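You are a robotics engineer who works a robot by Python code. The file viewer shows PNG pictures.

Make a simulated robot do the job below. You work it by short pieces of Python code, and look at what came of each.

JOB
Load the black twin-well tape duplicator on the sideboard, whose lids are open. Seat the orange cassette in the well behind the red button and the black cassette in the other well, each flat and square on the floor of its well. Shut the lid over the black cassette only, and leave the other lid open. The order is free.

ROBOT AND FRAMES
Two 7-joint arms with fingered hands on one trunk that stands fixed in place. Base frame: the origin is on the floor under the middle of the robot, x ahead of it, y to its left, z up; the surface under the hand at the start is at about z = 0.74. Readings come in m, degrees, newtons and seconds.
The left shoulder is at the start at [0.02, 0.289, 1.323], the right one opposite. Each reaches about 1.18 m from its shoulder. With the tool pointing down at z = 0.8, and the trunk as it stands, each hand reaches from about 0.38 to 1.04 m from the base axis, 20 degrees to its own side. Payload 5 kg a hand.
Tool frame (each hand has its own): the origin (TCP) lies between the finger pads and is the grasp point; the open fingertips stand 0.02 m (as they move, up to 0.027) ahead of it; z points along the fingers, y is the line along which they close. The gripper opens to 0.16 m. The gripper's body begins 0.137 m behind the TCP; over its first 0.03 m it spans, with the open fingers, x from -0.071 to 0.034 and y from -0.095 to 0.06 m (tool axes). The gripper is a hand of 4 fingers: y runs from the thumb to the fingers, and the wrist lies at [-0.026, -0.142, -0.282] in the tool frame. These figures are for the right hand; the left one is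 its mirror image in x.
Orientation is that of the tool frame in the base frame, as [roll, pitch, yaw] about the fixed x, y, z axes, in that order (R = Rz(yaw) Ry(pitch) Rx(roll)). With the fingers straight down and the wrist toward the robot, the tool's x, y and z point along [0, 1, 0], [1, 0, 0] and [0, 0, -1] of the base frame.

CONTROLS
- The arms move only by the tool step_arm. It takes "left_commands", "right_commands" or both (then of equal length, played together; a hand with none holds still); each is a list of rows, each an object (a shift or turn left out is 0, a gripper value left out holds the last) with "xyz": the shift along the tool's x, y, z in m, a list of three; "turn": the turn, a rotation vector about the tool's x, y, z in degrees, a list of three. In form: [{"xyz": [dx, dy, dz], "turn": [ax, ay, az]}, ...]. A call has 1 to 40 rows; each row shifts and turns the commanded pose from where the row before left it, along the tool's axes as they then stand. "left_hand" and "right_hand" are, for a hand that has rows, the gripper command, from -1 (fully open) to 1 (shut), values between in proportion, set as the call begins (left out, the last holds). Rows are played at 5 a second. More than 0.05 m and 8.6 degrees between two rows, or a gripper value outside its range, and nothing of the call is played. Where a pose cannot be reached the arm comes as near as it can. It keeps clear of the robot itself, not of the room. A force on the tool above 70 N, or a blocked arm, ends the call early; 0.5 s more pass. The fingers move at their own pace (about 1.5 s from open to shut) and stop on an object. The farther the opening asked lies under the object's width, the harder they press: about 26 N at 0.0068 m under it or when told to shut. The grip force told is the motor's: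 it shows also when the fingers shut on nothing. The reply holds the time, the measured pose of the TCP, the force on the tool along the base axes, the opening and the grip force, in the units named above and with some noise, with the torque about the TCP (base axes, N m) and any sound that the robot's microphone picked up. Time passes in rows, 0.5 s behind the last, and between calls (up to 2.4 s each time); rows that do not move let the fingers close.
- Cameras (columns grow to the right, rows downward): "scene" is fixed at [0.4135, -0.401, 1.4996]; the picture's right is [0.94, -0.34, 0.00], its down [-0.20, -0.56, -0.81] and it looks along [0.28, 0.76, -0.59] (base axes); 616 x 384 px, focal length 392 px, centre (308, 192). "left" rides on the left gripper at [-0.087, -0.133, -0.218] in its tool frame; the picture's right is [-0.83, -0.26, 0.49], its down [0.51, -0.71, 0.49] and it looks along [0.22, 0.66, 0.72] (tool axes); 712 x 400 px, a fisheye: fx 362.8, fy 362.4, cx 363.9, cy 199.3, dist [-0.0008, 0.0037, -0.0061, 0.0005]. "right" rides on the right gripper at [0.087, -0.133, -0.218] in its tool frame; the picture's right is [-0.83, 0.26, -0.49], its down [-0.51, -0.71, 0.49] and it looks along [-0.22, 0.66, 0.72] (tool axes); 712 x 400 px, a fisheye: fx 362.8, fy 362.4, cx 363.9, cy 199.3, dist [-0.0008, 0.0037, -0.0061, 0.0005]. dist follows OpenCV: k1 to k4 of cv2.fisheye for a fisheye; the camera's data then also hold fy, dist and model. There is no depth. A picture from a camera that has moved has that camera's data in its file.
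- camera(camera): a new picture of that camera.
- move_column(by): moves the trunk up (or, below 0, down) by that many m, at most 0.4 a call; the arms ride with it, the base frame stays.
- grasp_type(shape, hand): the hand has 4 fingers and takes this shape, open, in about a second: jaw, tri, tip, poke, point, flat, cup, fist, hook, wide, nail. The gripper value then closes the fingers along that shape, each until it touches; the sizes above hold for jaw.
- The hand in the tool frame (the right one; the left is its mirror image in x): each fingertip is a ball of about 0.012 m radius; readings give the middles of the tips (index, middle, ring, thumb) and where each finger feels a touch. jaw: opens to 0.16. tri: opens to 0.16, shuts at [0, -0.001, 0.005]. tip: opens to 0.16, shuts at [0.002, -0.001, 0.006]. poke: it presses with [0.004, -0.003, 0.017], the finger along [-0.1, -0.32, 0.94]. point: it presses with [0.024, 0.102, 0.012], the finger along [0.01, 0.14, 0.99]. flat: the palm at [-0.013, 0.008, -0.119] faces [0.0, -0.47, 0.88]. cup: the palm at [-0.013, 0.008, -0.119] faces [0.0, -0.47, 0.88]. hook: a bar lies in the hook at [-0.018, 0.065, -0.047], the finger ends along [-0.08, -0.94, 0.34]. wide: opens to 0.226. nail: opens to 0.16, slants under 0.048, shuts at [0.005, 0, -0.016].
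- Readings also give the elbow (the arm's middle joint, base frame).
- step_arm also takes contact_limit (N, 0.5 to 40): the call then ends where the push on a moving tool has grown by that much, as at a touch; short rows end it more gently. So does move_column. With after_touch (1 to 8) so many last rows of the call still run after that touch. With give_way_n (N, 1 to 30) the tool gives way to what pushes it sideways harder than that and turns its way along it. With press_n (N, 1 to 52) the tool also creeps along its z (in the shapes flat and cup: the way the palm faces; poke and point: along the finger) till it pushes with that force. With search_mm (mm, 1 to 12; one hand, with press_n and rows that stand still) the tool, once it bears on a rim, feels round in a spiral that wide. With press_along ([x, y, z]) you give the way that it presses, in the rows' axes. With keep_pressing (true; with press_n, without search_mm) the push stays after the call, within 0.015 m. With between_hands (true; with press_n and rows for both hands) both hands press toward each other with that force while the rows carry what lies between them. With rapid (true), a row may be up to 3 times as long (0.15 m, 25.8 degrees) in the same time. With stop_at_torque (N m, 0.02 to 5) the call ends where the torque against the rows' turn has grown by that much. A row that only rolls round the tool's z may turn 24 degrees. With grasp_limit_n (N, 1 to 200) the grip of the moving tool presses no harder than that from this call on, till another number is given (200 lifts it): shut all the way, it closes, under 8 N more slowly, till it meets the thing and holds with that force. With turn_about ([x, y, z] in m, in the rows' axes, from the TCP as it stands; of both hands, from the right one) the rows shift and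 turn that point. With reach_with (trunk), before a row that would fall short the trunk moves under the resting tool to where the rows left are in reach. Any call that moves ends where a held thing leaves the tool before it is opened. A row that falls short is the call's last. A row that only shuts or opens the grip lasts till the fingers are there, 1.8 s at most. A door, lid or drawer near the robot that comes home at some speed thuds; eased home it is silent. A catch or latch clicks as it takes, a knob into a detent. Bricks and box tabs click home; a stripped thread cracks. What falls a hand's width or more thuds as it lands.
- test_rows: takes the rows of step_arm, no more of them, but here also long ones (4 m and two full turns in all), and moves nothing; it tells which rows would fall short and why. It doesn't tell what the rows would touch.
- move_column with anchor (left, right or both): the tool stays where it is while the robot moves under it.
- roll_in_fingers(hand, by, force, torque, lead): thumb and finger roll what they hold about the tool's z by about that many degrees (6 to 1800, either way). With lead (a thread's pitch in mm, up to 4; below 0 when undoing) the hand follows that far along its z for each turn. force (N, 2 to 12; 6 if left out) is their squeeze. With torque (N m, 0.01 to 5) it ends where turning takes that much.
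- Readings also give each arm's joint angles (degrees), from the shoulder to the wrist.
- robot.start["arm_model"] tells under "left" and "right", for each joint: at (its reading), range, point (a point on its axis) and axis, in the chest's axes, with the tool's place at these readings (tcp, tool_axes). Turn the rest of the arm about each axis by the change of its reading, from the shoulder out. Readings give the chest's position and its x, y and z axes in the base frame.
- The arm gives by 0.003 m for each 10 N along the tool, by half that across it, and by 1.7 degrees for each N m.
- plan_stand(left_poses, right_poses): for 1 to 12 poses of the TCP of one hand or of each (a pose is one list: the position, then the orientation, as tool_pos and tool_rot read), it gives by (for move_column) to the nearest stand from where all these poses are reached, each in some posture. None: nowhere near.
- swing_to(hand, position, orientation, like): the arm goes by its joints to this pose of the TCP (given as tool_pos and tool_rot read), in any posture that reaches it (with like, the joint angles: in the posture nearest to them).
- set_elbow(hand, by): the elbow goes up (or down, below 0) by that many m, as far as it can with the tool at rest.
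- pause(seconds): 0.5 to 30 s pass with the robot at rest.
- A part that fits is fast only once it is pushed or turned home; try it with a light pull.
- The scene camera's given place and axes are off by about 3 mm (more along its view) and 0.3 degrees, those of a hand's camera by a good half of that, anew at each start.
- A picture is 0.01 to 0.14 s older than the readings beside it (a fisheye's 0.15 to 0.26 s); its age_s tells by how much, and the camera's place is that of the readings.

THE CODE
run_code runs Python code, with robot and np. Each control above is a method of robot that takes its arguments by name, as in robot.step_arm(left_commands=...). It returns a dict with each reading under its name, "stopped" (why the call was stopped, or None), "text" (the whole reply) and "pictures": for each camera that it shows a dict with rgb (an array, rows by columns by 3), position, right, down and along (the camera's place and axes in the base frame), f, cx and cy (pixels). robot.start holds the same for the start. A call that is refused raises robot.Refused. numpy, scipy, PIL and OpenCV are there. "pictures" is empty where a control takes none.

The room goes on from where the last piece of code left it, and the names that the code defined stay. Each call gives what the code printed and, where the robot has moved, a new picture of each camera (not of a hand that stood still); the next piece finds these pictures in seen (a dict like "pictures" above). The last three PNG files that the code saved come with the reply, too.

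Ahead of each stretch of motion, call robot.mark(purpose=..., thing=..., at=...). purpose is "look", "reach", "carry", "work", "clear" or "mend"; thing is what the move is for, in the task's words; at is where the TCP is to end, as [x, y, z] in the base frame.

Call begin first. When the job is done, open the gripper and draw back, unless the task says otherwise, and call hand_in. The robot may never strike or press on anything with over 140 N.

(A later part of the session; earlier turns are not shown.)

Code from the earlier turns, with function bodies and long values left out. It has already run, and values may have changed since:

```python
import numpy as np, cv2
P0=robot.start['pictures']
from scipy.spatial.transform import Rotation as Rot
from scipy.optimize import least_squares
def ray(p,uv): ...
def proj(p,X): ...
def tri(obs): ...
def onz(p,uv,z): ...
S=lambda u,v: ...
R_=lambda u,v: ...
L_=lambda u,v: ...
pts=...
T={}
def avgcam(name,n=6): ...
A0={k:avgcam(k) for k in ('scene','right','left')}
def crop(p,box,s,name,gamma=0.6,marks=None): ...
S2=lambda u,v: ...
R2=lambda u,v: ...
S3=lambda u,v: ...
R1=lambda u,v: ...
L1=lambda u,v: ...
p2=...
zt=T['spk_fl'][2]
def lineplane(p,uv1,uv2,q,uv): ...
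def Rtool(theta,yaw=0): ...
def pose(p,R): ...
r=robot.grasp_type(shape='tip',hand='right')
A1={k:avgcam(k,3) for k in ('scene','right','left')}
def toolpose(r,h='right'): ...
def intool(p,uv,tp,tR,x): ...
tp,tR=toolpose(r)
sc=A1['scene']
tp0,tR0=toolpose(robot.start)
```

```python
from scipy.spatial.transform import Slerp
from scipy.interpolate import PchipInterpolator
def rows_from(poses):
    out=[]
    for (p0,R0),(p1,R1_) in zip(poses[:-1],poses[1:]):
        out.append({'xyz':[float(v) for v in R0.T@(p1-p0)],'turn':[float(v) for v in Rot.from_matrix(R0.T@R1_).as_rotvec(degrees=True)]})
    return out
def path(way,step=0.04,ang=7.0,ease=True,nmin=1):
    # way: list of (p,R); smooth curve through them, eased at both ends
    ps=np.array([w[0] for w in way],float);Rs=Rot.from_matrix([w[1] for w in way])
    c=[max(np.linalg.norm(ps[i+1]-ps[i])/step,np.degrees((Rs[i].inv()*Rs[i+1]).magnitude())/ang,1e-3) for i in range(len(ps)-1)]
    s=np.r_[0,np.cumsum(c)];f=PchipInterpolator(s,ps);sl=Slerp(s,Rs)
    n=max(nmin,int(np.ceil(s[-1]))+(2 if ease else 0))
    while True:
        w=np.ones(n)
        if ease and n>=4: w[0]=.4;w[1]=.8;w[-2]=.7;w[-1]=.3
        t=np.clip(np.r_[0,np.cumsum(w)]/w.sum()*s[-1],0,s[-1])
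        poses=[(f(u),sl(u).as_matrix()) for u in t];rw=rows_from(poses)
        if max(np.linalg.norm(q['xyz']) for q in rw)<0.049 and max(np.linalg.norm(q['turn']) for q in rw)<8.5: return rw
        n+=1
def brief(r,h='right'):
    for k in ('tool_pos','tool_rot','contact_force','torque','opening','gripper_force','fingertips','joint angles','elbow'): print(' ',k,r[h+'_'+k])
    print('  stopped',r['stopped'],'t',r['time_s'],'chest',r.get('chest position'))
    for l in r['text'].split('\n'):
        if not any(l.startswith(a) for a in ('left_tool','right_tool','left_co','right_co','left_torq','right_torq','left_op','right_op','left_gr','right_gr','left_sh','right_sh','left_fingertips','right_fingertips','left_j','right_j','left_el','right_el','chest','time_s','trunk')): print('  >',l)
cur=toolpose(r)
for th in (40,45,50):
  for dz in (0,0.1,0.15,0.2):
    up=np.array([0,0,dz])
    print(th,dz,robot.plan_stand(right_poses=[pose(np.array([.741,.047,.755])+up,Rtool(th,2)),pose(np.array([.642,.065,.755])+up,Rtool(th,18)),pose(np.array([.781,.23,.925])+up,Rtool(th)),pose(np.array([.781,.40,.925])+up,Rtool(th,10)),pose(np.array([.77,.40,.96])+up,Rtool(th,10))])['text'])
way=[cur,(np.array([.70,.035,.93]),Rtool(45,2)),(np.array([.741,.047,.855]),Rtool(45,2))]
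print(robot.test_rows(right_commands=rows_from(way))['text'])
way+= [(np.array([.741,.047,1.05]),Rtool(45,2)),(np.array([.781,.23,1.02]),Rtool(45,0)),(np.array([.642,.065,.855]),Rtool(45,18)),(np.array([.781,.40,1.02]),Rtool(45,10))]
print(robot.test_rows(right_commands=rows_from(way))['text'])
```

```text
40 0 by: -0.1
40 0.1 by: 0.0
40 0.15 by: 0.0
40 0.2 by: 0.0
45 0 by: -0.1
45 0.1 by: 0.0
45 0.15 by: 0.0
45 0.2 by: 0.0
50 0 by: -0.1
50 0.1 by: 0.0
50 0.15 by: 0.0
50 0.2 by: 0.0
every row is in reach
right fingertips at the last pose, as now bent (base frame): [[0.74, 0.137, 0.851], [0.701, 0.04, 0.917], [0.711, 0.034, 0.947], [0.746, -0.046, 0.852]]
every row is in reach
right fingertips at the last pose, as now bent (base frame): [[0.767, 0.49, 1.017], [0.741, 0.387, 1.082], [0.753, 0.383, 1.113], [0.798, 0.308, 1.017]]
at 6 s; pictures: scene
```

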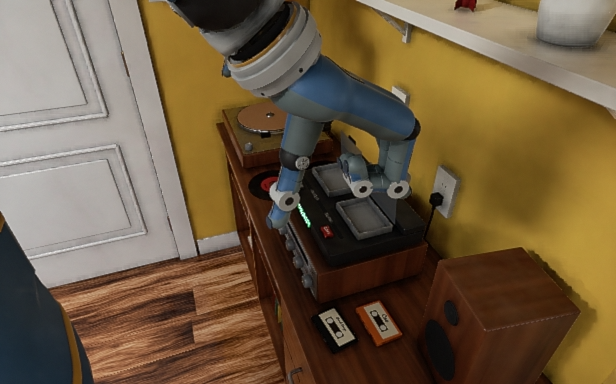

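```python
robot.mark(purpose='reach',thing='orange cassette',at=[0.725,0.04,0.80])
r=robot.move_column(by=-0.11)
cur=toolpose(r)
way=[cur,(np.array([.68,.025,.92]),Rtool(38,-8)),(np.array([.725,.040,.80]),Rtool(45,2))]
rw=path(way)
t=robot.test_rows(right_commands=rw)['text'];print(len(rw),t)
if t.startswith('every'):
    r=robot.step_arm(right_commands=rw,right_hand=-0.42)
    cmd=way[-1]
    brief(r)
    A2={k:avgcam(k,3) for k in ('scene','right','left')}
    crop(A2['scene'],(230,220,430,384),5,'a.png')
    crop(A2['right'],(0,0,712,400),2,'b.png')
```

```text
18 every row is in reach
right fingertips at the last pose, as now bent (base frame): [[0.724, 0.13, 0.796], [0.684, 0.032, 0.862], [0.694, 0.026, 0.892], [0.729, -0.054, 0.797]]
  tool_pos [0.7227, 0.0383, 0.7996]
  tool_rot [179.8, 44.8, -178.2]
  contact_force [0.1, 0.7, 0.3]
  torque [0.05, 0.08, -0.02]
  opening 0.1113
  gripper_force 0.0
  fingertips [[-0.0001, 0.0681, 0.0072], [-0.0158, -0.0064, -0.0734], [-0.0451, -0.0115, -0.0868], [-0.0001, -0.0697, 0.0037]]
  joint angles [107.5, 14.7, 39.3, 104.4, -12.4, 25.5, -107.9]
  elbow [0.4478, -0.3823, 1.319]
  stopped None t 13.4 chest [0.0093, 0.0033, 1.2173]
  > right joints allow a turn about the tool's z of: [190.0, -220.0]
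at 13 s; pictures: scene, right, left, a.png, b.png
```

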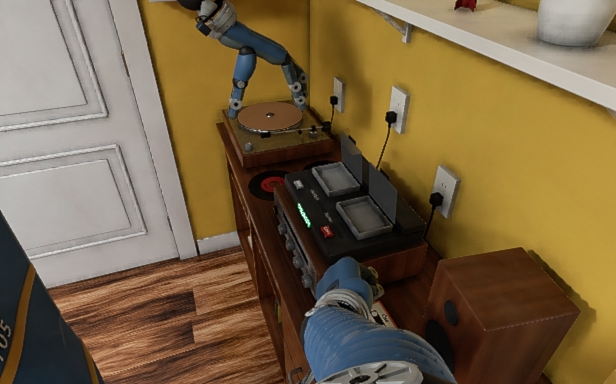

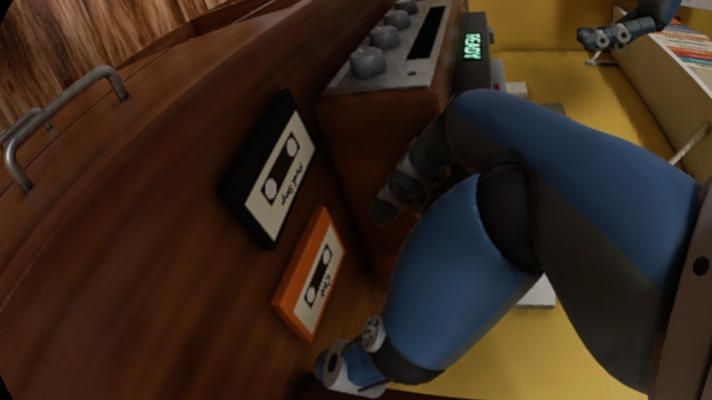

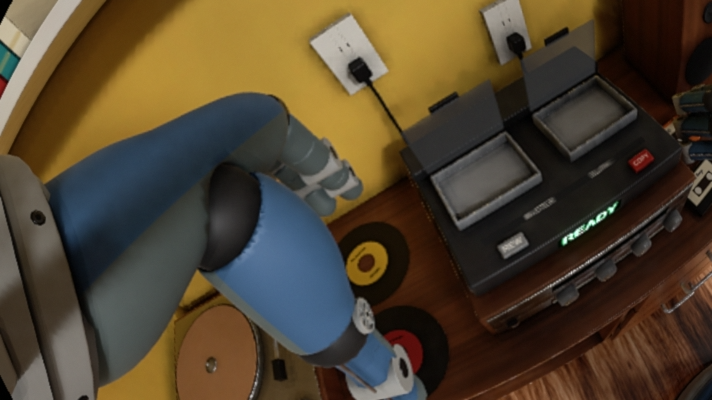

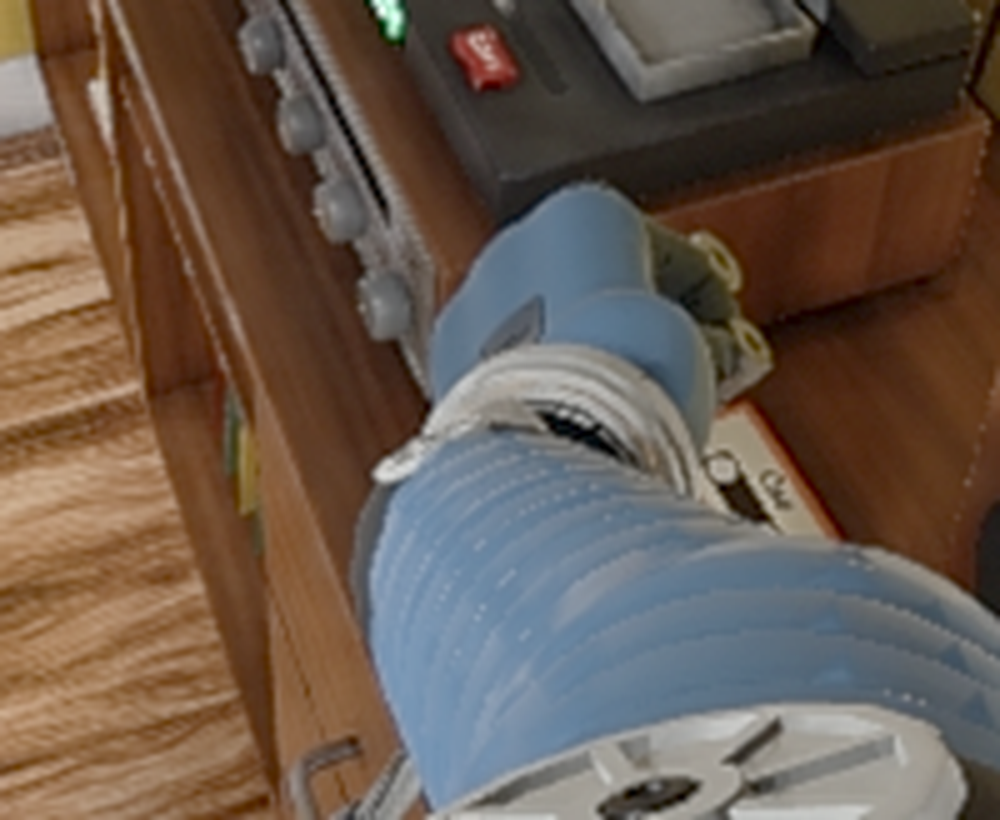

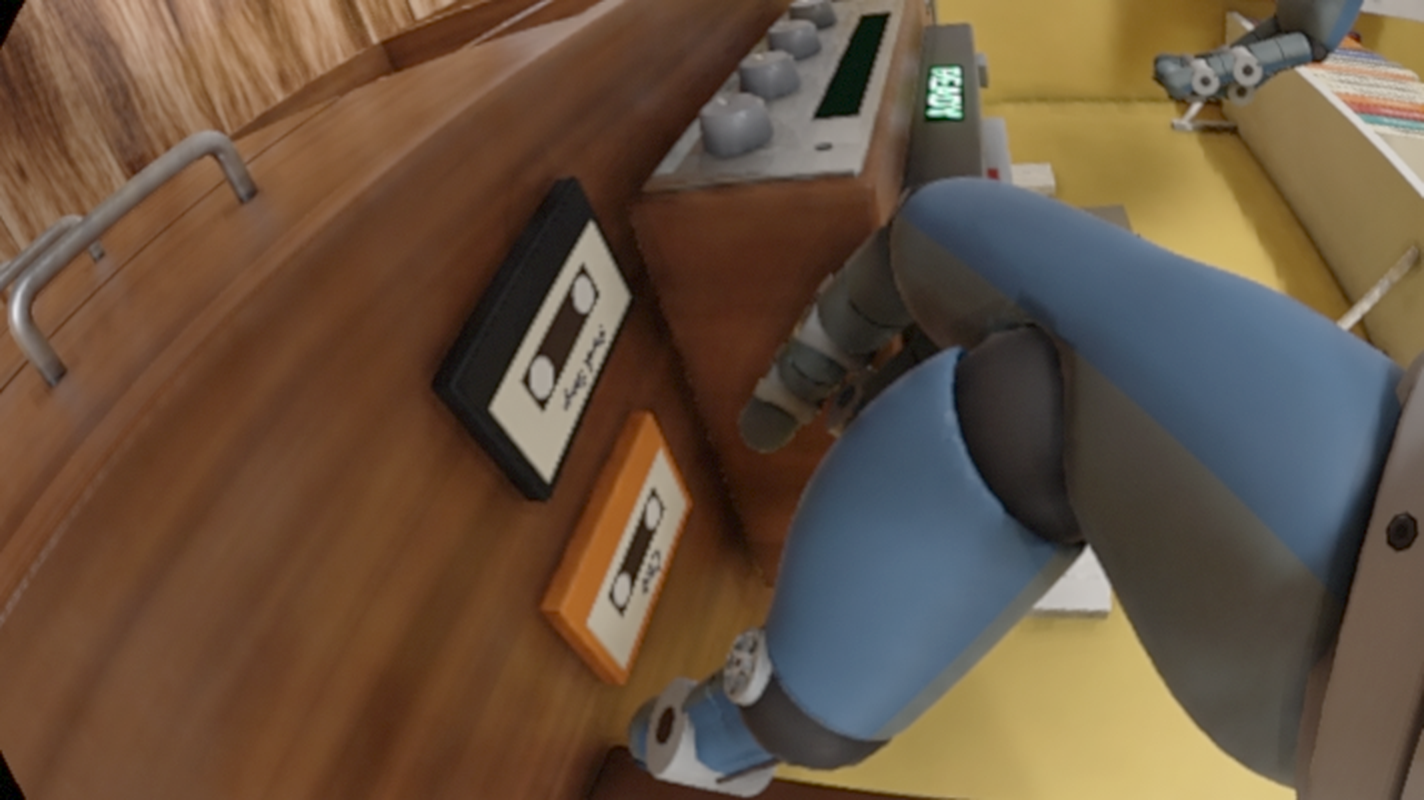

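```python
crop(A2['right'],(205,80,365,260),6,'a.png')
crop(A2['right'],(255,190,415,400),6,'b.png')
crop(A2['left'],(390,10,712,260),4,'c.png')
```

```text
at 13 s; pictures: a.png, b.png, c.png
```

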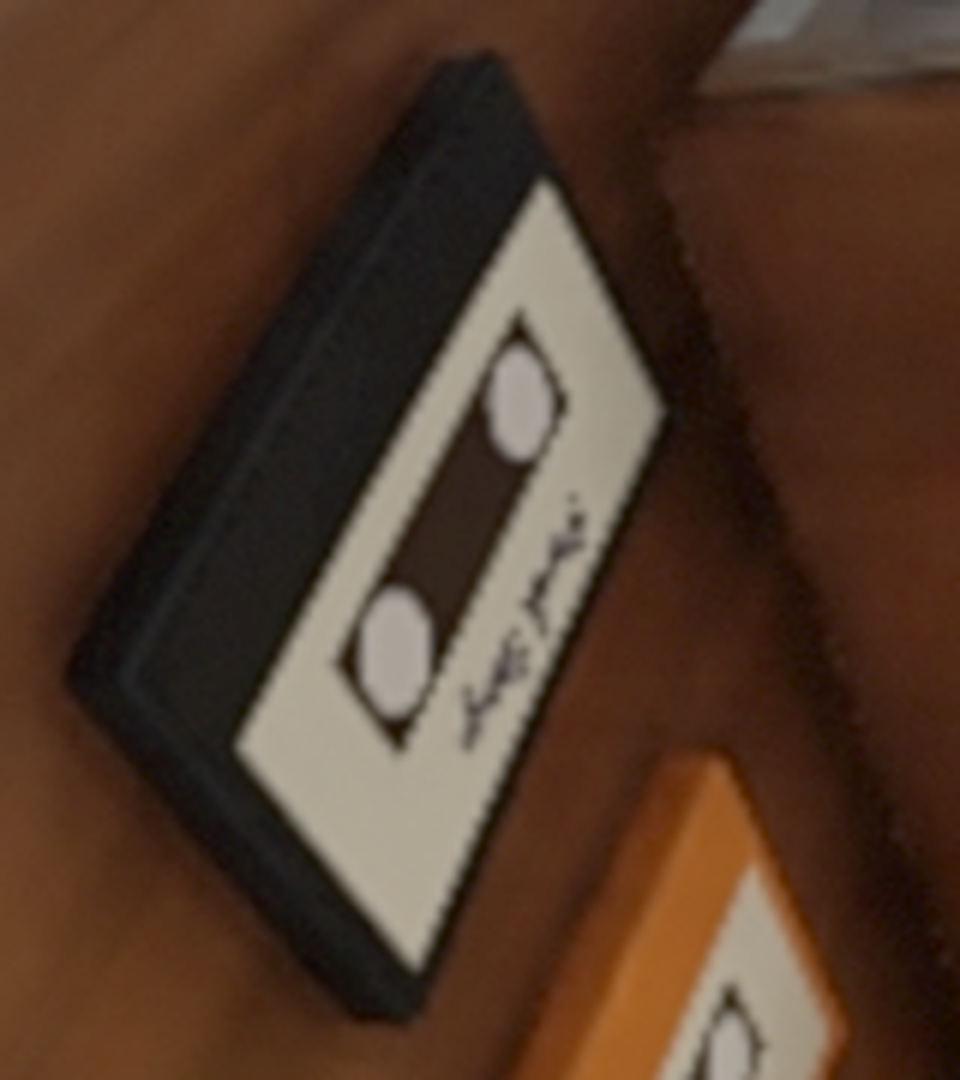

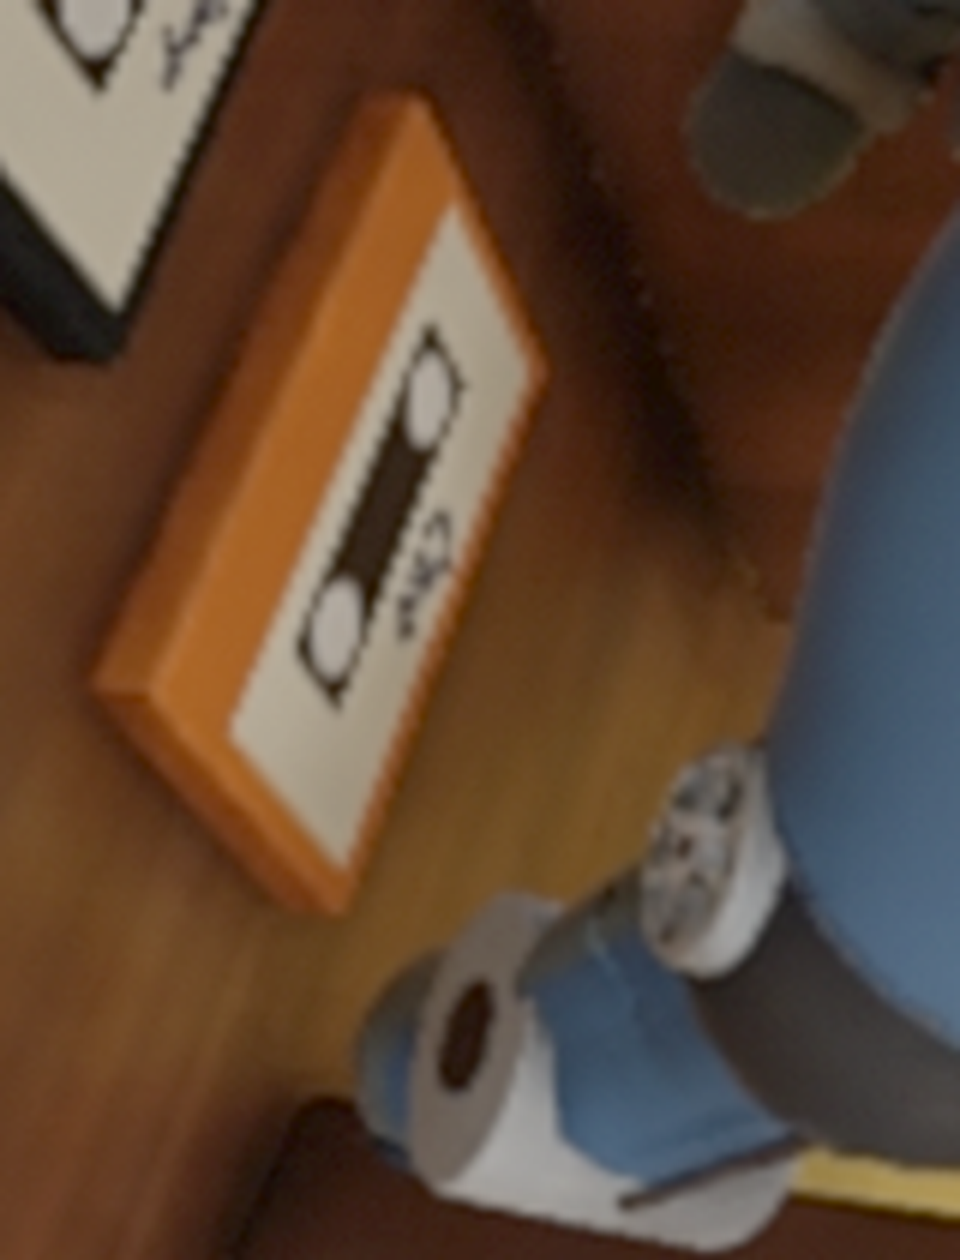

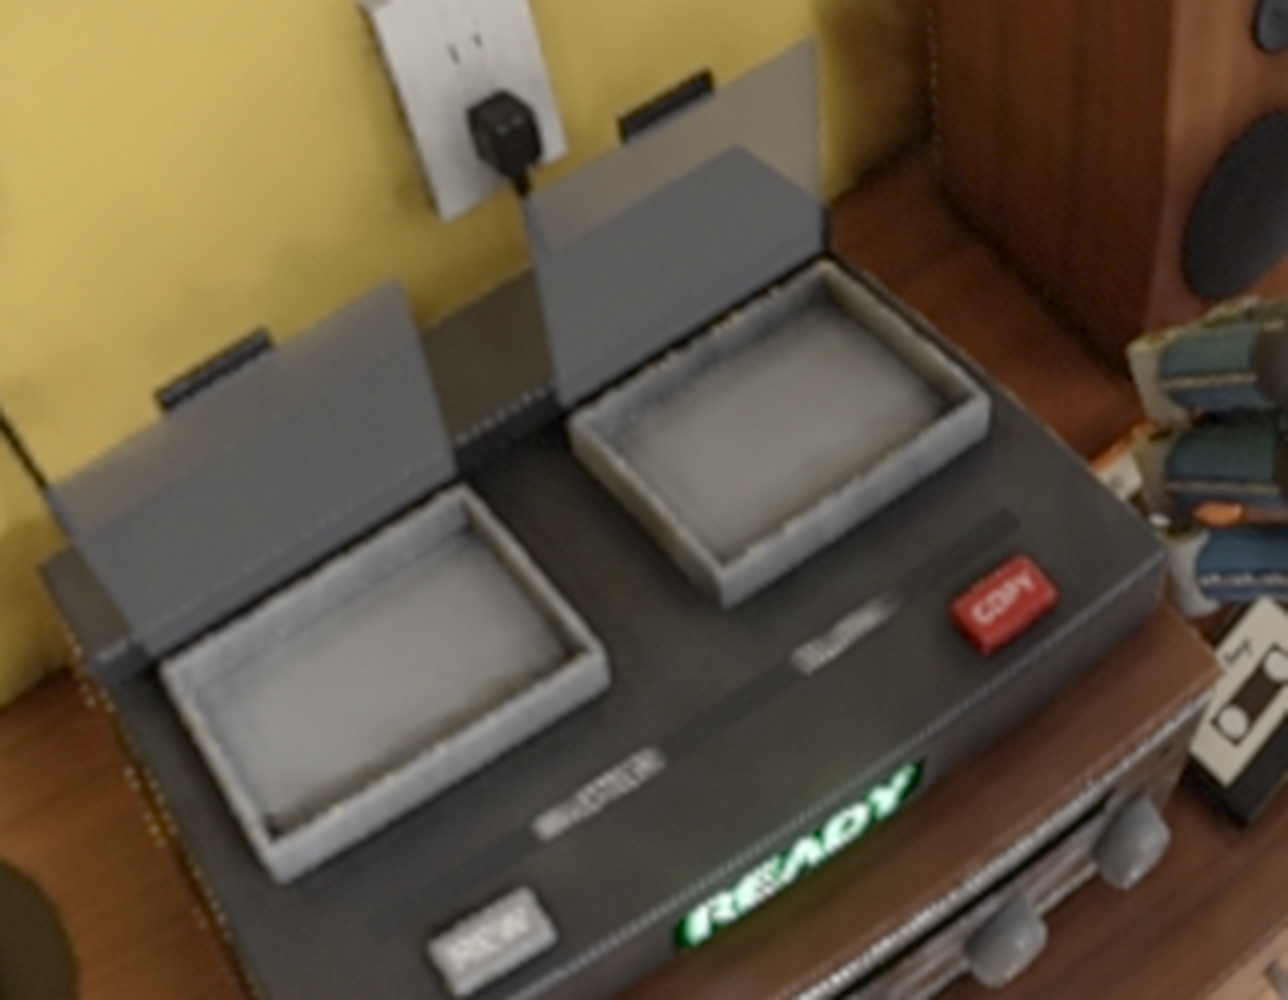

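```python
for A in (P0,A0,A1,A2):
    for k in A: A[k]['name']=k
Ra=lambda u,v:(A2['right'],np.array([205+u/6,80+v/6]))
Rb=lambda u,v:(A2['right'],np.array([255+u/6,190+v/6]))
Lc=lambda u,v:(A2['left'],np.array([390+u/4,10+v/4]))
OBS={k:list(v) for k,v in pts.items() if k.startswith(('Rw','Lw','Llid','Rlid','Ltab','copy'))}
OBS.update({k:list(v) for k,v in p2.items() if not k.startswith('spk')})
add={'bl_fl':[Ra(545,172),Lc(1228,785)],'bl_bl':[Ra(668,411)],'bl_br':[Ra(418,977)],'bl_fr':[Ra(232,748)],'b_hl':[Ra(519,402),Lc(1235,723),L_(1055,606)],'b_hr':[Ra(394,654),L_(1099,551)],
'b_fl':[Ra(495,50)],'b_fr':[Ra(125,682)],
'ol_fl':[Rb(455,202)],'ol_bl':[Rb(533,375)],'ol_br':[Rb(345,872)],'ol_fr':[Rb(229,738)],'o_hl':[Rb(432,398)],'o_hr':[Rb(336,629),L_(1001,391)],
'ampb':[Ra(648,130)],
'Rw_fl':[Lc(722,577)],'Rw_bl':[Lc(570,420)],'Rw_br':[Lc(826,256)],'Rw_fr':[Lc(991,402)],
'Lw_fl':[Lc(271,853)],'Lw_bl':[Lc(160,665)],'Lw_br':[Lc(462,483)],'Lw_fr':[Lc(608,653)],
'Llid_tl':[Lc(47,492)],'Llid_tr':[Lc(399,277)],'Rlid_tl':[Lc(522,197)],'Rlid_tr':[Lc(815,37)],'Ltab_l':[Lc(156,393)],'Ltab_r':[Lc(264,327)],'copy':[Lc(1004,598)],'Llid_br':[Lc(456,472)],'Rlid_br':[Lc(823,247)]}
for k,v in add.items(): OBS[k]+=v
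def corr(p,c):
    q=dict(p);M=np.array([p['right'],p['down'],p['along']]).T
    q['position']=p['position']+M@c[:3];M2=M@Rot.from_rotvec(c[3:]).as_matrix()
    q['right'],q['down'],q['along']=M2.T;return q
names=['scene','right','left']
def BA(OBS,extra=None):
    keys=list(OBS);X0=np.array([tri(OBS[k])[0] for k in keys])
    sig={'scene':np.r_[.003,.003,.005,[np.radians(.3)]*3],'right':np.r_[.0018,.0018,.0025,[np.radians(.18)]*3],'left':np.r_[.0018,.0018,.0025,[np.radians(.18)]*3]}
    def res(x):
        C={n:x[6*i:6*i+6] for i,n in enumerate(names)};X=x[18:].reshape(-1,3);out=[C[n]/sig[n] for n in names];cache={}
        for k,Xi in zip(keys,X):
            for p,uv in OBS[k]:
                if id(p) not in cache: cache[id(p)]=corr(p,C[p['name']])
                out.append((proj(cache[id(p)],Xi)-uv)/0.6)
        return np.concatenate(out)
    s=least_squares(res,np.r_[np.zeros(18),X0.ravel()],loss='soft_l1',x_scale=0.001,max_nfev=25)
    return {n:s.x[6*i:6*i+6] for i,n in enumerate(names)},dict(zip(keys,s.x[18:].reshape(-1,3)))
CC,X=BA(OBS)
print({n:(c[:3]*1000,np.degrees(c[3:])) for n,c in CC.items()})
fix=lambda p:corr(p,CC[p['name']])
for k in X: print(k,X[k],np.round([np.linalg.norm(proj(fix(p),X[k])-uv) for p,uv in OBS[k]],1))
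for c in 'ob':
    C=np.mean([X[c+'l_'+k] for k in('bl','br','fr','fl')],0)
    d=X[c+'l_bl']+X[c+'l_fl']-X[c+'l_br']-X[c+'l_fr']
    print(c,C,np.degrees(np.arctan2(-d[0],d[1])),np.linalg.norm(d)/2,(X[c+'_hl']+X[c+'_hr'])/2)
zt=np.mean([X[k][2] for k in X if k[:2] in('ol','bl')]);print(zt)
for n,uv in [('fl',(418,88)),('bl',(549,368)),('br',(343,914)),('fr',(150,694))]:
    p,u=Rb(*uv);print('orange top',n,onz(fix(p),u,zt))
p,u=Rb(150,694);c=onz(fix(p),u,zt)
print([(dz,(proj(fix(p),c-[0,0,dz])-[255,190])*6) for dz in (.010,.012,.014)],'seen (88,685)')
tp,tR=toolpose(r)
print([(proj(fix(p),tp+tR@np.array(f))-[255,190])*6 for f in r['right_fingertips']])
```

```text
{'scene': (array([-0.9444, -0.0271, -3.5921]), array([-0.0364, -0.1531,  0.3   ])), 'right': (array([0.0485, 1.344 , 1.7313]), array([-0.0088,  0.0398, -0.1316])), 'left': (array([-0.0932,  1.2049, -1.1929]), array([ 0.1017,  0.3157, -0.0296]))}
Rw_fl [0.7347 0.288  0.9108] [0.5 0.7 1.3 0.1]
Rw_bl [0.8221 0.2889 0.9093] [0.2 0.6 0.4 0.4]
Rw_br [0.82   0.1658 0.9127] [0.4 1.4 0.4 0.9]
Rw_fr [0.7336 0.1671 0.9113] [0.4 1.3 0.3 0.4]
Lw_fl [0.7338 0.4559 0.9116] [0.3 0.6 0.4 0.3]
Lw_bl [0.8214 0.4577 0.91  ] [0.5 0.1 1.4 0.3]
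Lw_br [0.8207 0.335  0.9111] [0.3 0.2 0.3 0.2]
Lw_fr [0.733  0.3348 0.9125] [0.4 1.1 0.8 0.5]
Rw_fr_bot [0.7358 0.1662 0.893 ] [0.1 0. ]
Rw_fl_bot [0.7339 0.2876 0.8952] [0.3 0.3]
Llid_tl [0.8162 0.458  1.0107] [0.1 0.2 0.6 0.7]
Llid_tr [0.8183 0.3351 1.0092] [0.3 0.4 0.2 0. ]
Rlid_tl [0.8163 0.2892 1.0122] [1.4 0.7 0.1 1. ]
Rlid_tr [0.8165 0.1667 1.0117] [0.1 0.3 0.3]
Llid_br [0.825  0.3351 0.9135] [0.5 0.5 1.  0.4]
Rlid_br [0.8243 0.1639 0.9151] [0.3 0.5 0.7 0.3]
Ltab_l [0.8205 0.4154 1.017 ] [0.1 0.1 0.4 0.3]
Ltab_r [0.8209 0.3787 1.0166] [0.3 0.3 0.9 0.2]
copy [0.6789 0.2127 0.8995] [0.3 0.1 0.5 0.4]
ol_bl [0.7613 0.089  0.7565] [0.7 0.1 0.2]
ol_br [0.7644 0.0021 0.7557] [0.2 0.7 0.3]
ol_fr [0.724  0.0004 0.7561] [0.4 0.4 0. ]
ol_fl [0.7208 0.088  0.7568] [0.4 0.2 0.1]
o_hl [0.736  0.0639 0.7568] [0.2 0.3 0.1]
o_hr [0.7377 0.0256 0.7559] [0.2 0.2 0.1 0.2]
bl_bl [0.6582 0.1111 0.7558] [0.4 0.1 0.1]
bl_br [0.6692 0.0215 0.7568] [0.5 0.7 0.2]
bl_fr [0.6288 0.0159 0.7567] [0.6 0.5 0.1]
bl_fl [0.6168 0.1039 0.7563] [0.4 0.9 0.2 0.5]
b_hl [0.6352 0.0813 0.7562] [0.1 0.3 0.1 0.6 0.9]
b_hr [0.6409 0.0432 0.7559] [0.3 0.6 0.2 0.3]
b_fl [0.6015 0.1076 0.7533] [0.4 0.5 0.1]
b_fr [0.6149 0.0101 0.7551] [0.9 0.3 0.1]
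knob [0.6092 0.175  0.7944] [0.6 0.4]
ampb [0.6285 0.135  0.7532] [0.9 0.1 0.3]
ampt [0.6291 0.1374 0.8496] [0.2 0.2]
o [0.7426 0.0449 0.7563] 2.0501969671265683 0.08733230746061166 [0.7369 0.0448 0.7563]
b [0.6432 0.0631 0.7564] 7.365306156648785 0.08953921646286919 [0.638  0.0622 0.756 ]
0.7563521884747464
orange top fl [0.7013 0.0912 0.7564]
orange top bl [0.7656 0.0938 0.7564]
orange top br [ 0.7668 -0.0029  0.7564]
orange top fr [ 0.7048 -0.0051  0.7564]
[(0.01, array([ 79.4293, 680.8036])), (0.012, array([ 65.6893, 678.1736])), (0.014, array([ 52.0727, 675.5476]))] seen (88,685)
[array([745.2487, 139.4906]), array([1124.0591,  396.1871]), array([1424.0453,  517.1221]), array([ 458.5654, 1048.5024])]
at 13 s; pictures: none, as the robot has not moved
```

```python
RX=Rot.from_euler('x',-1.65,degrees=True).as_matrix();MID=np.array([0,-0.0008,0.0056])
def pinch(c,yaw,th=45):
    R=Rtool(th,yaw)@RX
    return (np.array(c,float)-R@MID,R)
def tips(r,h='right'):
    tp,tR=toolpose(r,h);return np.array([tp+tR@np.array(f) for f in r[h+'_fingertips']])
def lin(a,b,n):
    sl=Slerp([0,1],Rot.from_matrix([a[1],b[1]]))
    return [(a[0]+(b[0]-a[0])*t,sl(t).as_matrix()) for t in np.linspace(0,1,n+1)]
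r=robot.pause(seconds=0.5) if False else r
cur=toolpose(r)
oc=np.array([0.7346,0.0440])
robot.mark(purpose='reach',thing='orange cassette',at=[float(v) for v in pinch([*oc,0.757],2)[0]])
a=pinch([*oc,0.776],2);b=pinch([*oc,0.748],2)
rw=rows_from(lin(cur,a,3)+lin(a,b,10)[1:])
r=robot.step_arm(right_commands=rw,contact_limit=3)
brief(r);print(tips(r))
A3={'right':avgcam('right',2)};A3['right']['name']='right'
crop(A3['right'],(270,150,470,400),5,'a.png')
```

```text
tool_pos [0.7319, 0.0433, 0.7594]
  tool_rot [179.0, 45.1, -177.7]
  contact_force [-1.0, 0.4, 1.2]
  torque [-0.13, 0.0, -0.01]
  opening 0.1152
  gripper_force 0.1
  fingertips [[-0.0001, 0.0681, 0.0072], [-0.0158, -0.0064, -0.0734], [-0.0451, -0.0115, -0.0868], [-0.0001, -0.07, 0.0045]]
  joint angles [101.0, 15.2, 41.2, 99.4, -17.4, 24.4, -108.1]
  elbow [0.4577, -0.3849, 1.2713]
  stopped stopped in row 13 (right hand): the force on the tool changed by as much as was asked; the commanded pose now lies on the row's line, as far along as the tool got t 16.8 chest [0.0077, 0.0037, 1.2192]
  > right_touch: [-, -, -, [0.0066, -0.0806, 0.02]]
  > right joints allow a turn about the tool's z of: [220.0, -220.0]
  > stopped in row 13 (right hand): the force on the tool changed by as much as was asked; the commanded pose now lies on the row's line, as far along as the tool got
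[[ 0.7335  0.1116  0.7552]
 [ 0.6915  0.034   0.8223]
 [ 0.7029  0.0291  0.8525]
 [ 0.7388 -0.0264  0.7554]]
at 17 s; pictures: scene, right, a.png
```

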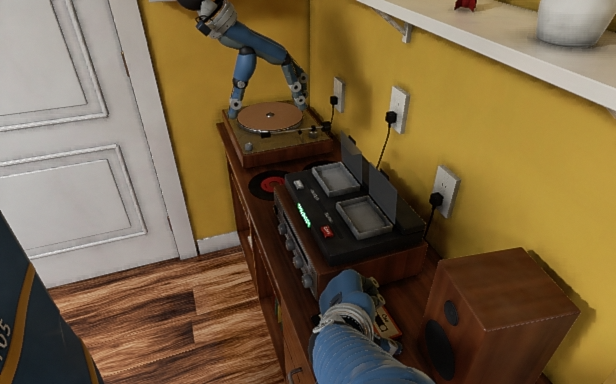

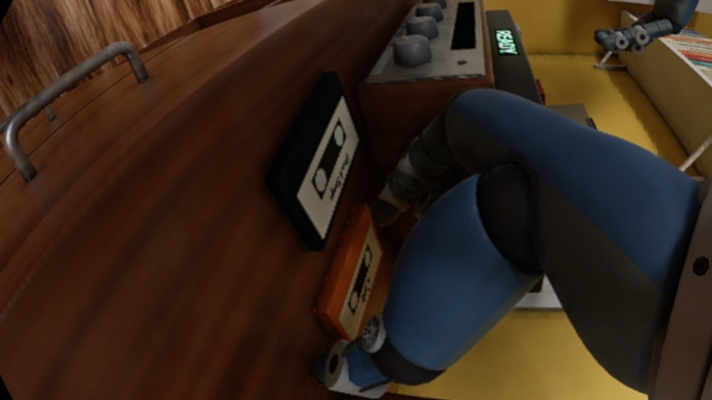

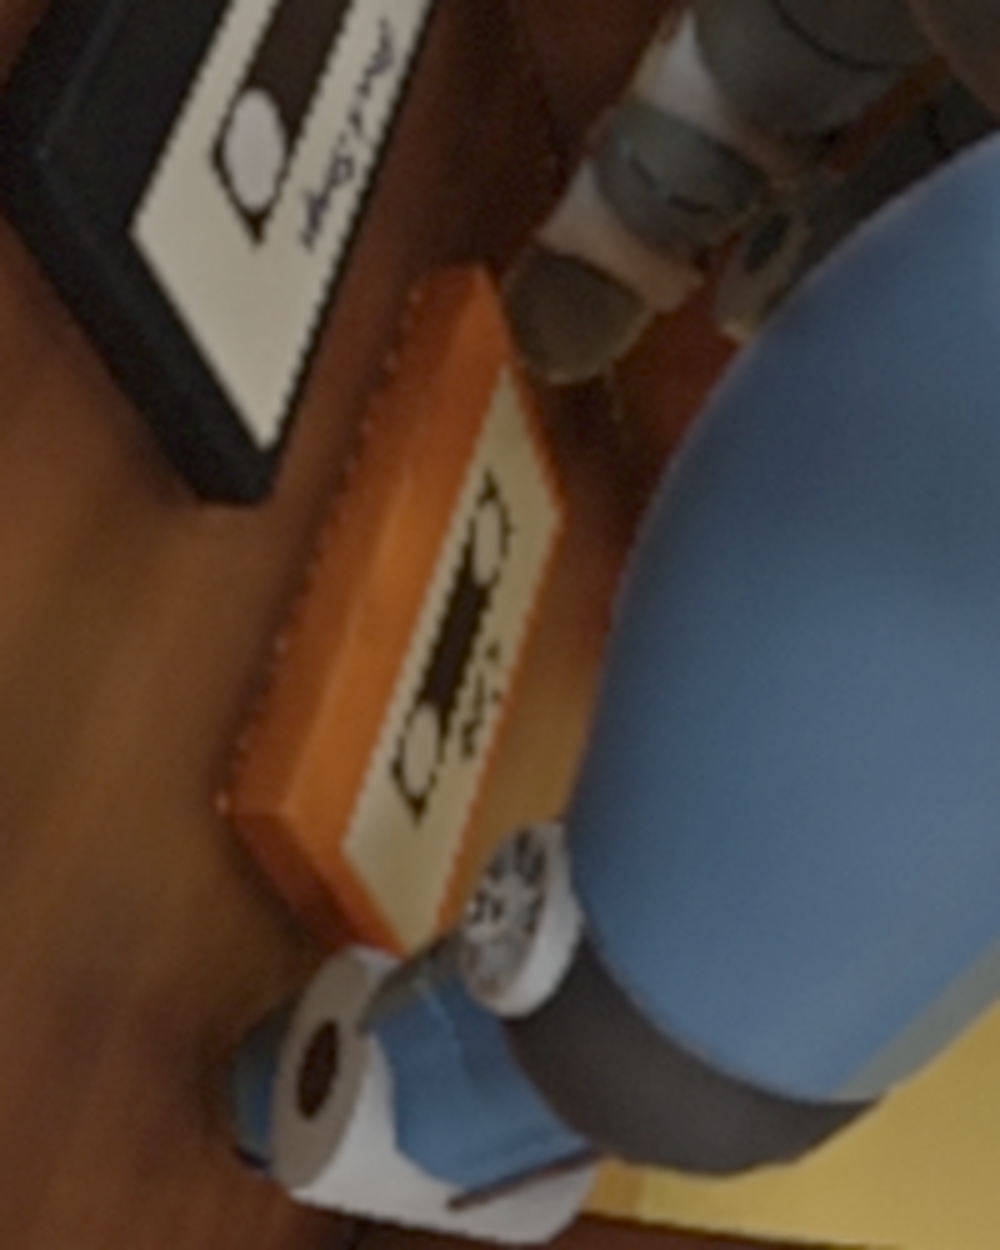

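```python
Rc=lambda u,v:(A3['right'],np.array([270+u/5,150+v/5]))
for k,v in {'ol_fl':Rc(507,366),'ol_bl':Rc(558,517),'ol_fr':Rc(342,852),'o_hl':Rc(491,541),'o_hr':Rc(419,750),'bl_fr':Rc(131,232),'bl_br':Rc(265,452),'b_hr':Rc(254,148)}.items(): OBS[k].append(v)
sub={k:v for k,v in OBS.items()}
CC,X=BA(sub)
print({n:(c[:3]*1000,np.degrees(c[3:])) for n,c in CC.items()})
for k in X:
    if k[0] in 'oba': print(k,X[k],np.round([np.linalg.norm(proj(fix(p),X[k])-uv) for p,uv in OBS[k]],1), tri([o for o in OBS[k] if o[0]['name']=='right'])[0] if sum(o[0]['name']=='right' for o in OBS[k])>1 else '')
tp,tR=toolpose(r)
print([(proj(fix(A3['right']),t)-[270,150])*5 for t in tips(r)])
print([(proj((A3['right']),t)-[270,150])*5 for t in tips(r)])
zt=np.mean([X[k][2] for k in X if k[:2] in('ol','bl')]);print(zt)
p,u=Rc(285,815);c=onz(fix(p),u,zt);print(c)
print([(dz,(proj(fix(p),c-[0,0,dz])-[270,150])*5) for dz in (.008,.010,.012,.014)],'seen (228,812)')
```

```text
{'scene': (array([-1.0356, -0.4304, -5.4322]), array([-0.0153, -0.179 ,  0.2246])), 'right': (array([-0.3936,  1.1402,  1.537 ]), array([ 0.0753, -0.0546, -0.1099])), 'left': (array([-1.5099,  2.1869, -0.965 ]), array([ 0.0863,  0.2002, -0.0094]))}
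ol_bl [0.7629 0.0913 0.7539] [0.7 0.2 0.4 0.3] [0.7627 0.0914 0.7546]
ol_br [0.7661 0.0034 0.7535] [0.1 0.3 0.1] [0.7665 0.0033 0.7537]
ol_fr [0.726  0.0016 0.7532] [0.2 0.7 0.4 0.4] [0.7252 0.0019 0.7537]
ol_fl [0.7227 0.0901 0.7539] [0.4 0.5 0.4 0.6] [0.722  0.0903 0.7547]
o_hl [0.7378 0.0657 0.7541] [0.2 0.2 0.4 0.3] [0.7375 0.0659 0.7548]
o_hr [0.7396 0.0271 0.7531] [0.3 0.1 0.4 0.1 0.4] [0.7395 0.0274 0.7534]
bl_bl [0.6588 0.1133 0.7537] [0.3 0.2 0. ] [0.6588 0.1138 0.7543]
bl_br [0.6708 0.0238 0.7531] [0.4 1.  0.8 0.9] [0.6699 0.0233 0.7542]
bl_fr [0.6301 0.0179 0.7534] [0.5 0.6 0.4 0.2] [0.629  0.0181 0.7541]
bl_fl [0.6172 0.106  0.7542] [0.3 0.7 0.1 0.9] [0.6168 0.1076 0.7541]
b_hl [0.6358 0.0833 0.7539] [0.1 0.2 0.  0.8 0.9] [0.6352 0.0838 0.7546]
b_hr [0.6416 0.0452 0.7532] [0.2 0.5 0.7 0.4 0.5] [0.6408 0.0456 0.7538]
b_fl [0.6016 0.1097 0.7512] [0.2 0.7 0.2] [0.6017 0.11   0.7521]
b_fr [0.6157 0.0117 0.7523] [1.  0.3 0.1] [0.6157 0.0125 0.7521]
ampb [0.6288 0.1372 0.7511] [1.1 0.4 0.4] [0.6286 0.1379 0.752 ]
ampt [0.6298 0.1394 0.8479] [0.3 0.2] 
[array([560.0504, 318.3213]), array([880.058 , 530.8297]), array([1128.542 ,  630.3522]), array([ 323.7715, 1077.33  ])]
[array([555.748 , 321.9947]), array([872.5964, 535.2217]), array([1119.6173,  633.6515]), array([ 321.891, 1077.713])]
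0.7535978677505355
[ 0.706  -0.0048  0.7536]
[(0.008, array([227.592 , 806.5121])), (0.01, array([213.5229, 804.3711])), (0.012, array([199.5678, 802.2237])), (0.014, array([185.7269, 800.0705]))] seen (228,812)
at 17 s; pictures: none, as the robot has not moved
```

```python
tp,tR=toolpose(r)
dn=[float(v) for v in tR.T@np.array([0,0,-1.])]
sh=[float(v) for v in tR.T@np.array([0,0.001,0.])]
robot.mark(purpose='reach',thing='orange cassette',at=[0.732,0.045,0.759])
r=robot.step_arm(right_commands=[{'xyz':sh},{'xyz':sh},{},{},{}],right_hand=1,grasp_limit_n=10,press_n=2.5,press_along=dn)
brief(r);print(tips(r))
def snap(name='right',n=2):
    p=avgcam(name,n);p['name']=name;return p
A4=snap()
crop(A4,(270,150,470,400),5,'a.png')
```

```text
tool_pos [0.7314, 0.0439, 0.7576]
  tool_rot [179.1, 45.1, -177.6]
  contact_force [-0.1, 0.2, 3.2]
  torque [-0.16, -0.03, -0.03]
  opening 0.0921
  gripper_force 10.0
  fingertips [[-0.0003, 0.0554, 0.0064], [-0.0152, -0.0057, -0.0913], [-0.0454, -0.009, -0.1022], [-0.0009, -0.0639, 0.0053]]
  joint angles [100.9, 15.0, 41.1, 99.3, -17.3, 24.5, -108.1]
  elbow [0.4538, -0.3805, 1.2727]
  stopped None t 19.2 chest [0.0077, 0.0037, 1.2192]
  > left_mean force: [-0.39, -0.07, -0.01]
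  > right_mean force: [-0.16, -0.67, 2.8]
  > right_touch: [[0.0029, 0.0463, 0.0083], -, -, [0.0017, -0.0564, 0.009]]
  > right joints allow a turn about the tool's z of: [220.0, -220.0]
[[ 0.7332  0.0995  0.7539]
 [ 0.6779  0.0345  0.8327]
 [ 0.6916  0.0316  0.8618]
 [ 0.7392 -0.0196  0.7538]]
at 19 s; pictures: scene, right, a.png
```

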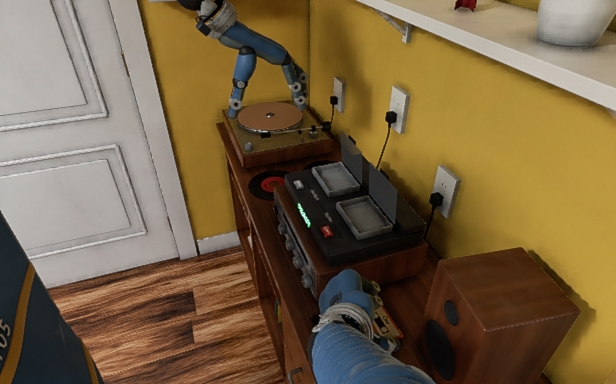

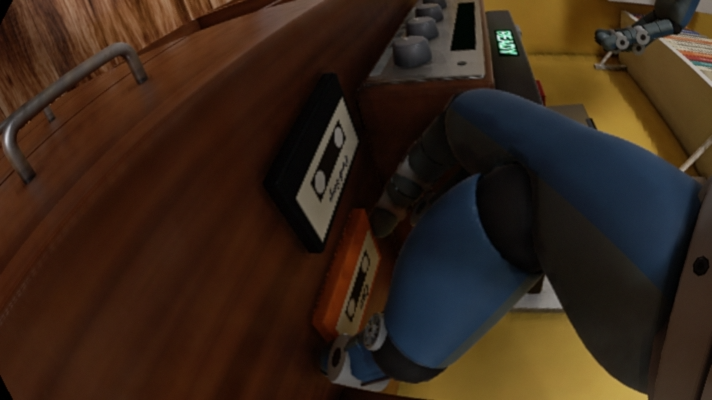

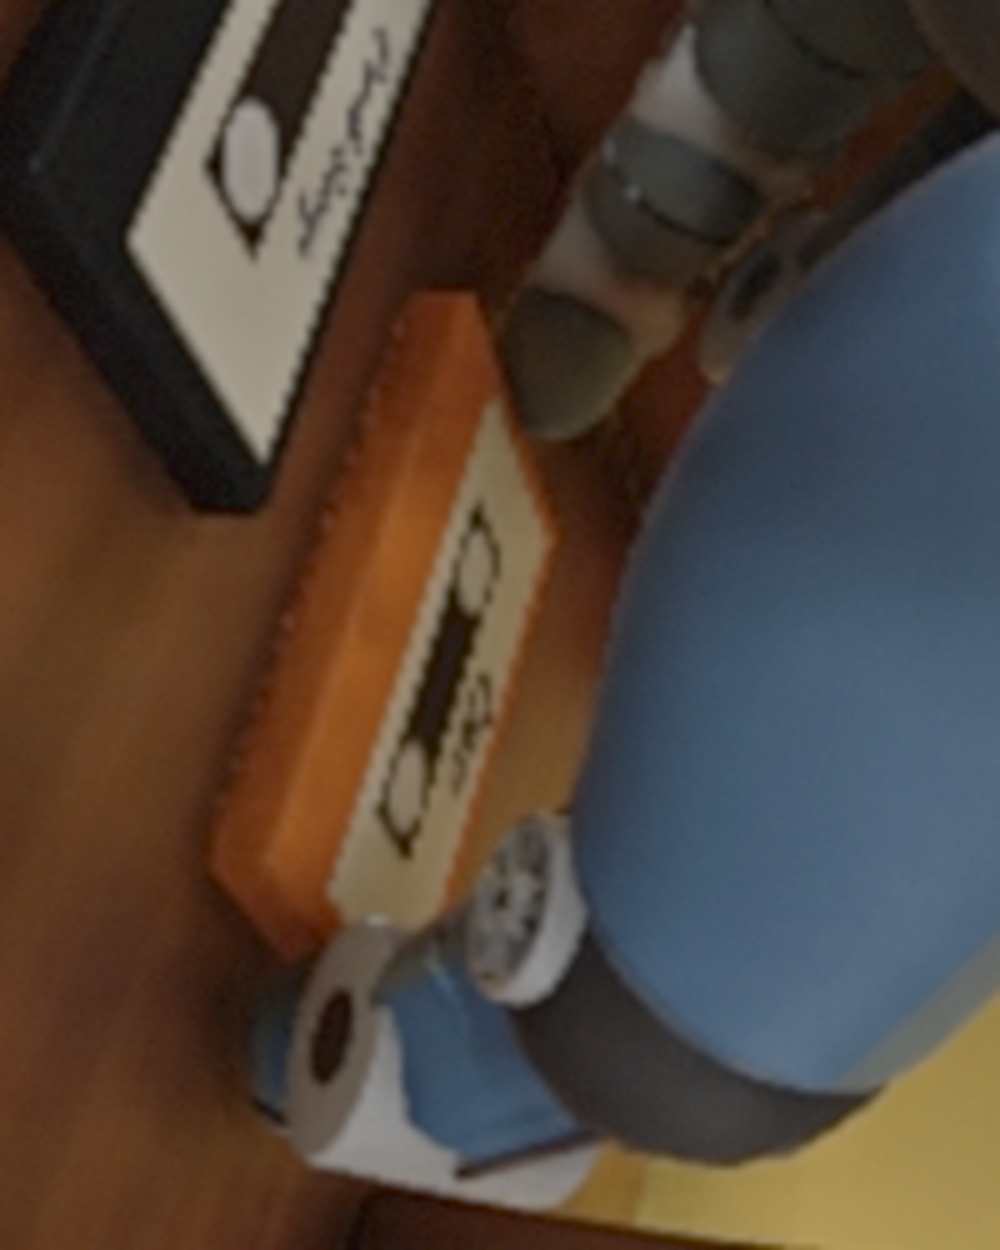

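```python
robot.mark(purpose='carry',thing='orange cassette',at=[0.774,0.23,0.92])
cur=toolpose(r)
ps=[cur]+[(cur[0]+np.array([0,0,z]),cur[1]) for z in (0.004,0.010,0.018,0.03,0.042,0.05)]
r=robot.step_arm(right_commands=rows_from(ps))
brief(r);print(tips(r))
A5=snap()
crop(A5,(270,150,470,400),5,'a.png')
```

```text
tool_pos [0.7322, 0.0451, 0.8085]
  tool_rot [178.5, 45.2, -178.0]
  contact_force [0.0, 0.5, -0.4]
  torque [-0.01, 0.05, 0.01]
  opening 0.0922
  gripper_force 10.0
  fingertips [[0.0002, 0.0563, 0.0061], [-0.0145, -0.0044, -0.0921], [-0.045, -0.0073, -0.1028], [-0.0002, -0.0632, 0.005]]
  joint angles [107.1, 15.2, 40.3, 102.8, -14.9, 23.5, -106.5]
  elbow [0.4459, -0.3815, 1.3166]
  stopped None t 20.9 chest [0.0079, 0.0037, 1.2192]
  > right_touch: [[0.0029, 0.0475, 0.0086], -, -, [0.0035, -0.0531, 0.0083]]
  > right joints allow a turn about the tool's z of: [190.0, -220.0]
[[ 0.7334  0.1016  0.8051]
 [ 0.6774  0.0364  0.8836]
 [ 0.6915  0.0337  0.9127]
 [ 0.7393 -0.0177  0.804 ]]
at 21 s; pictures: scene, right, a.png
```

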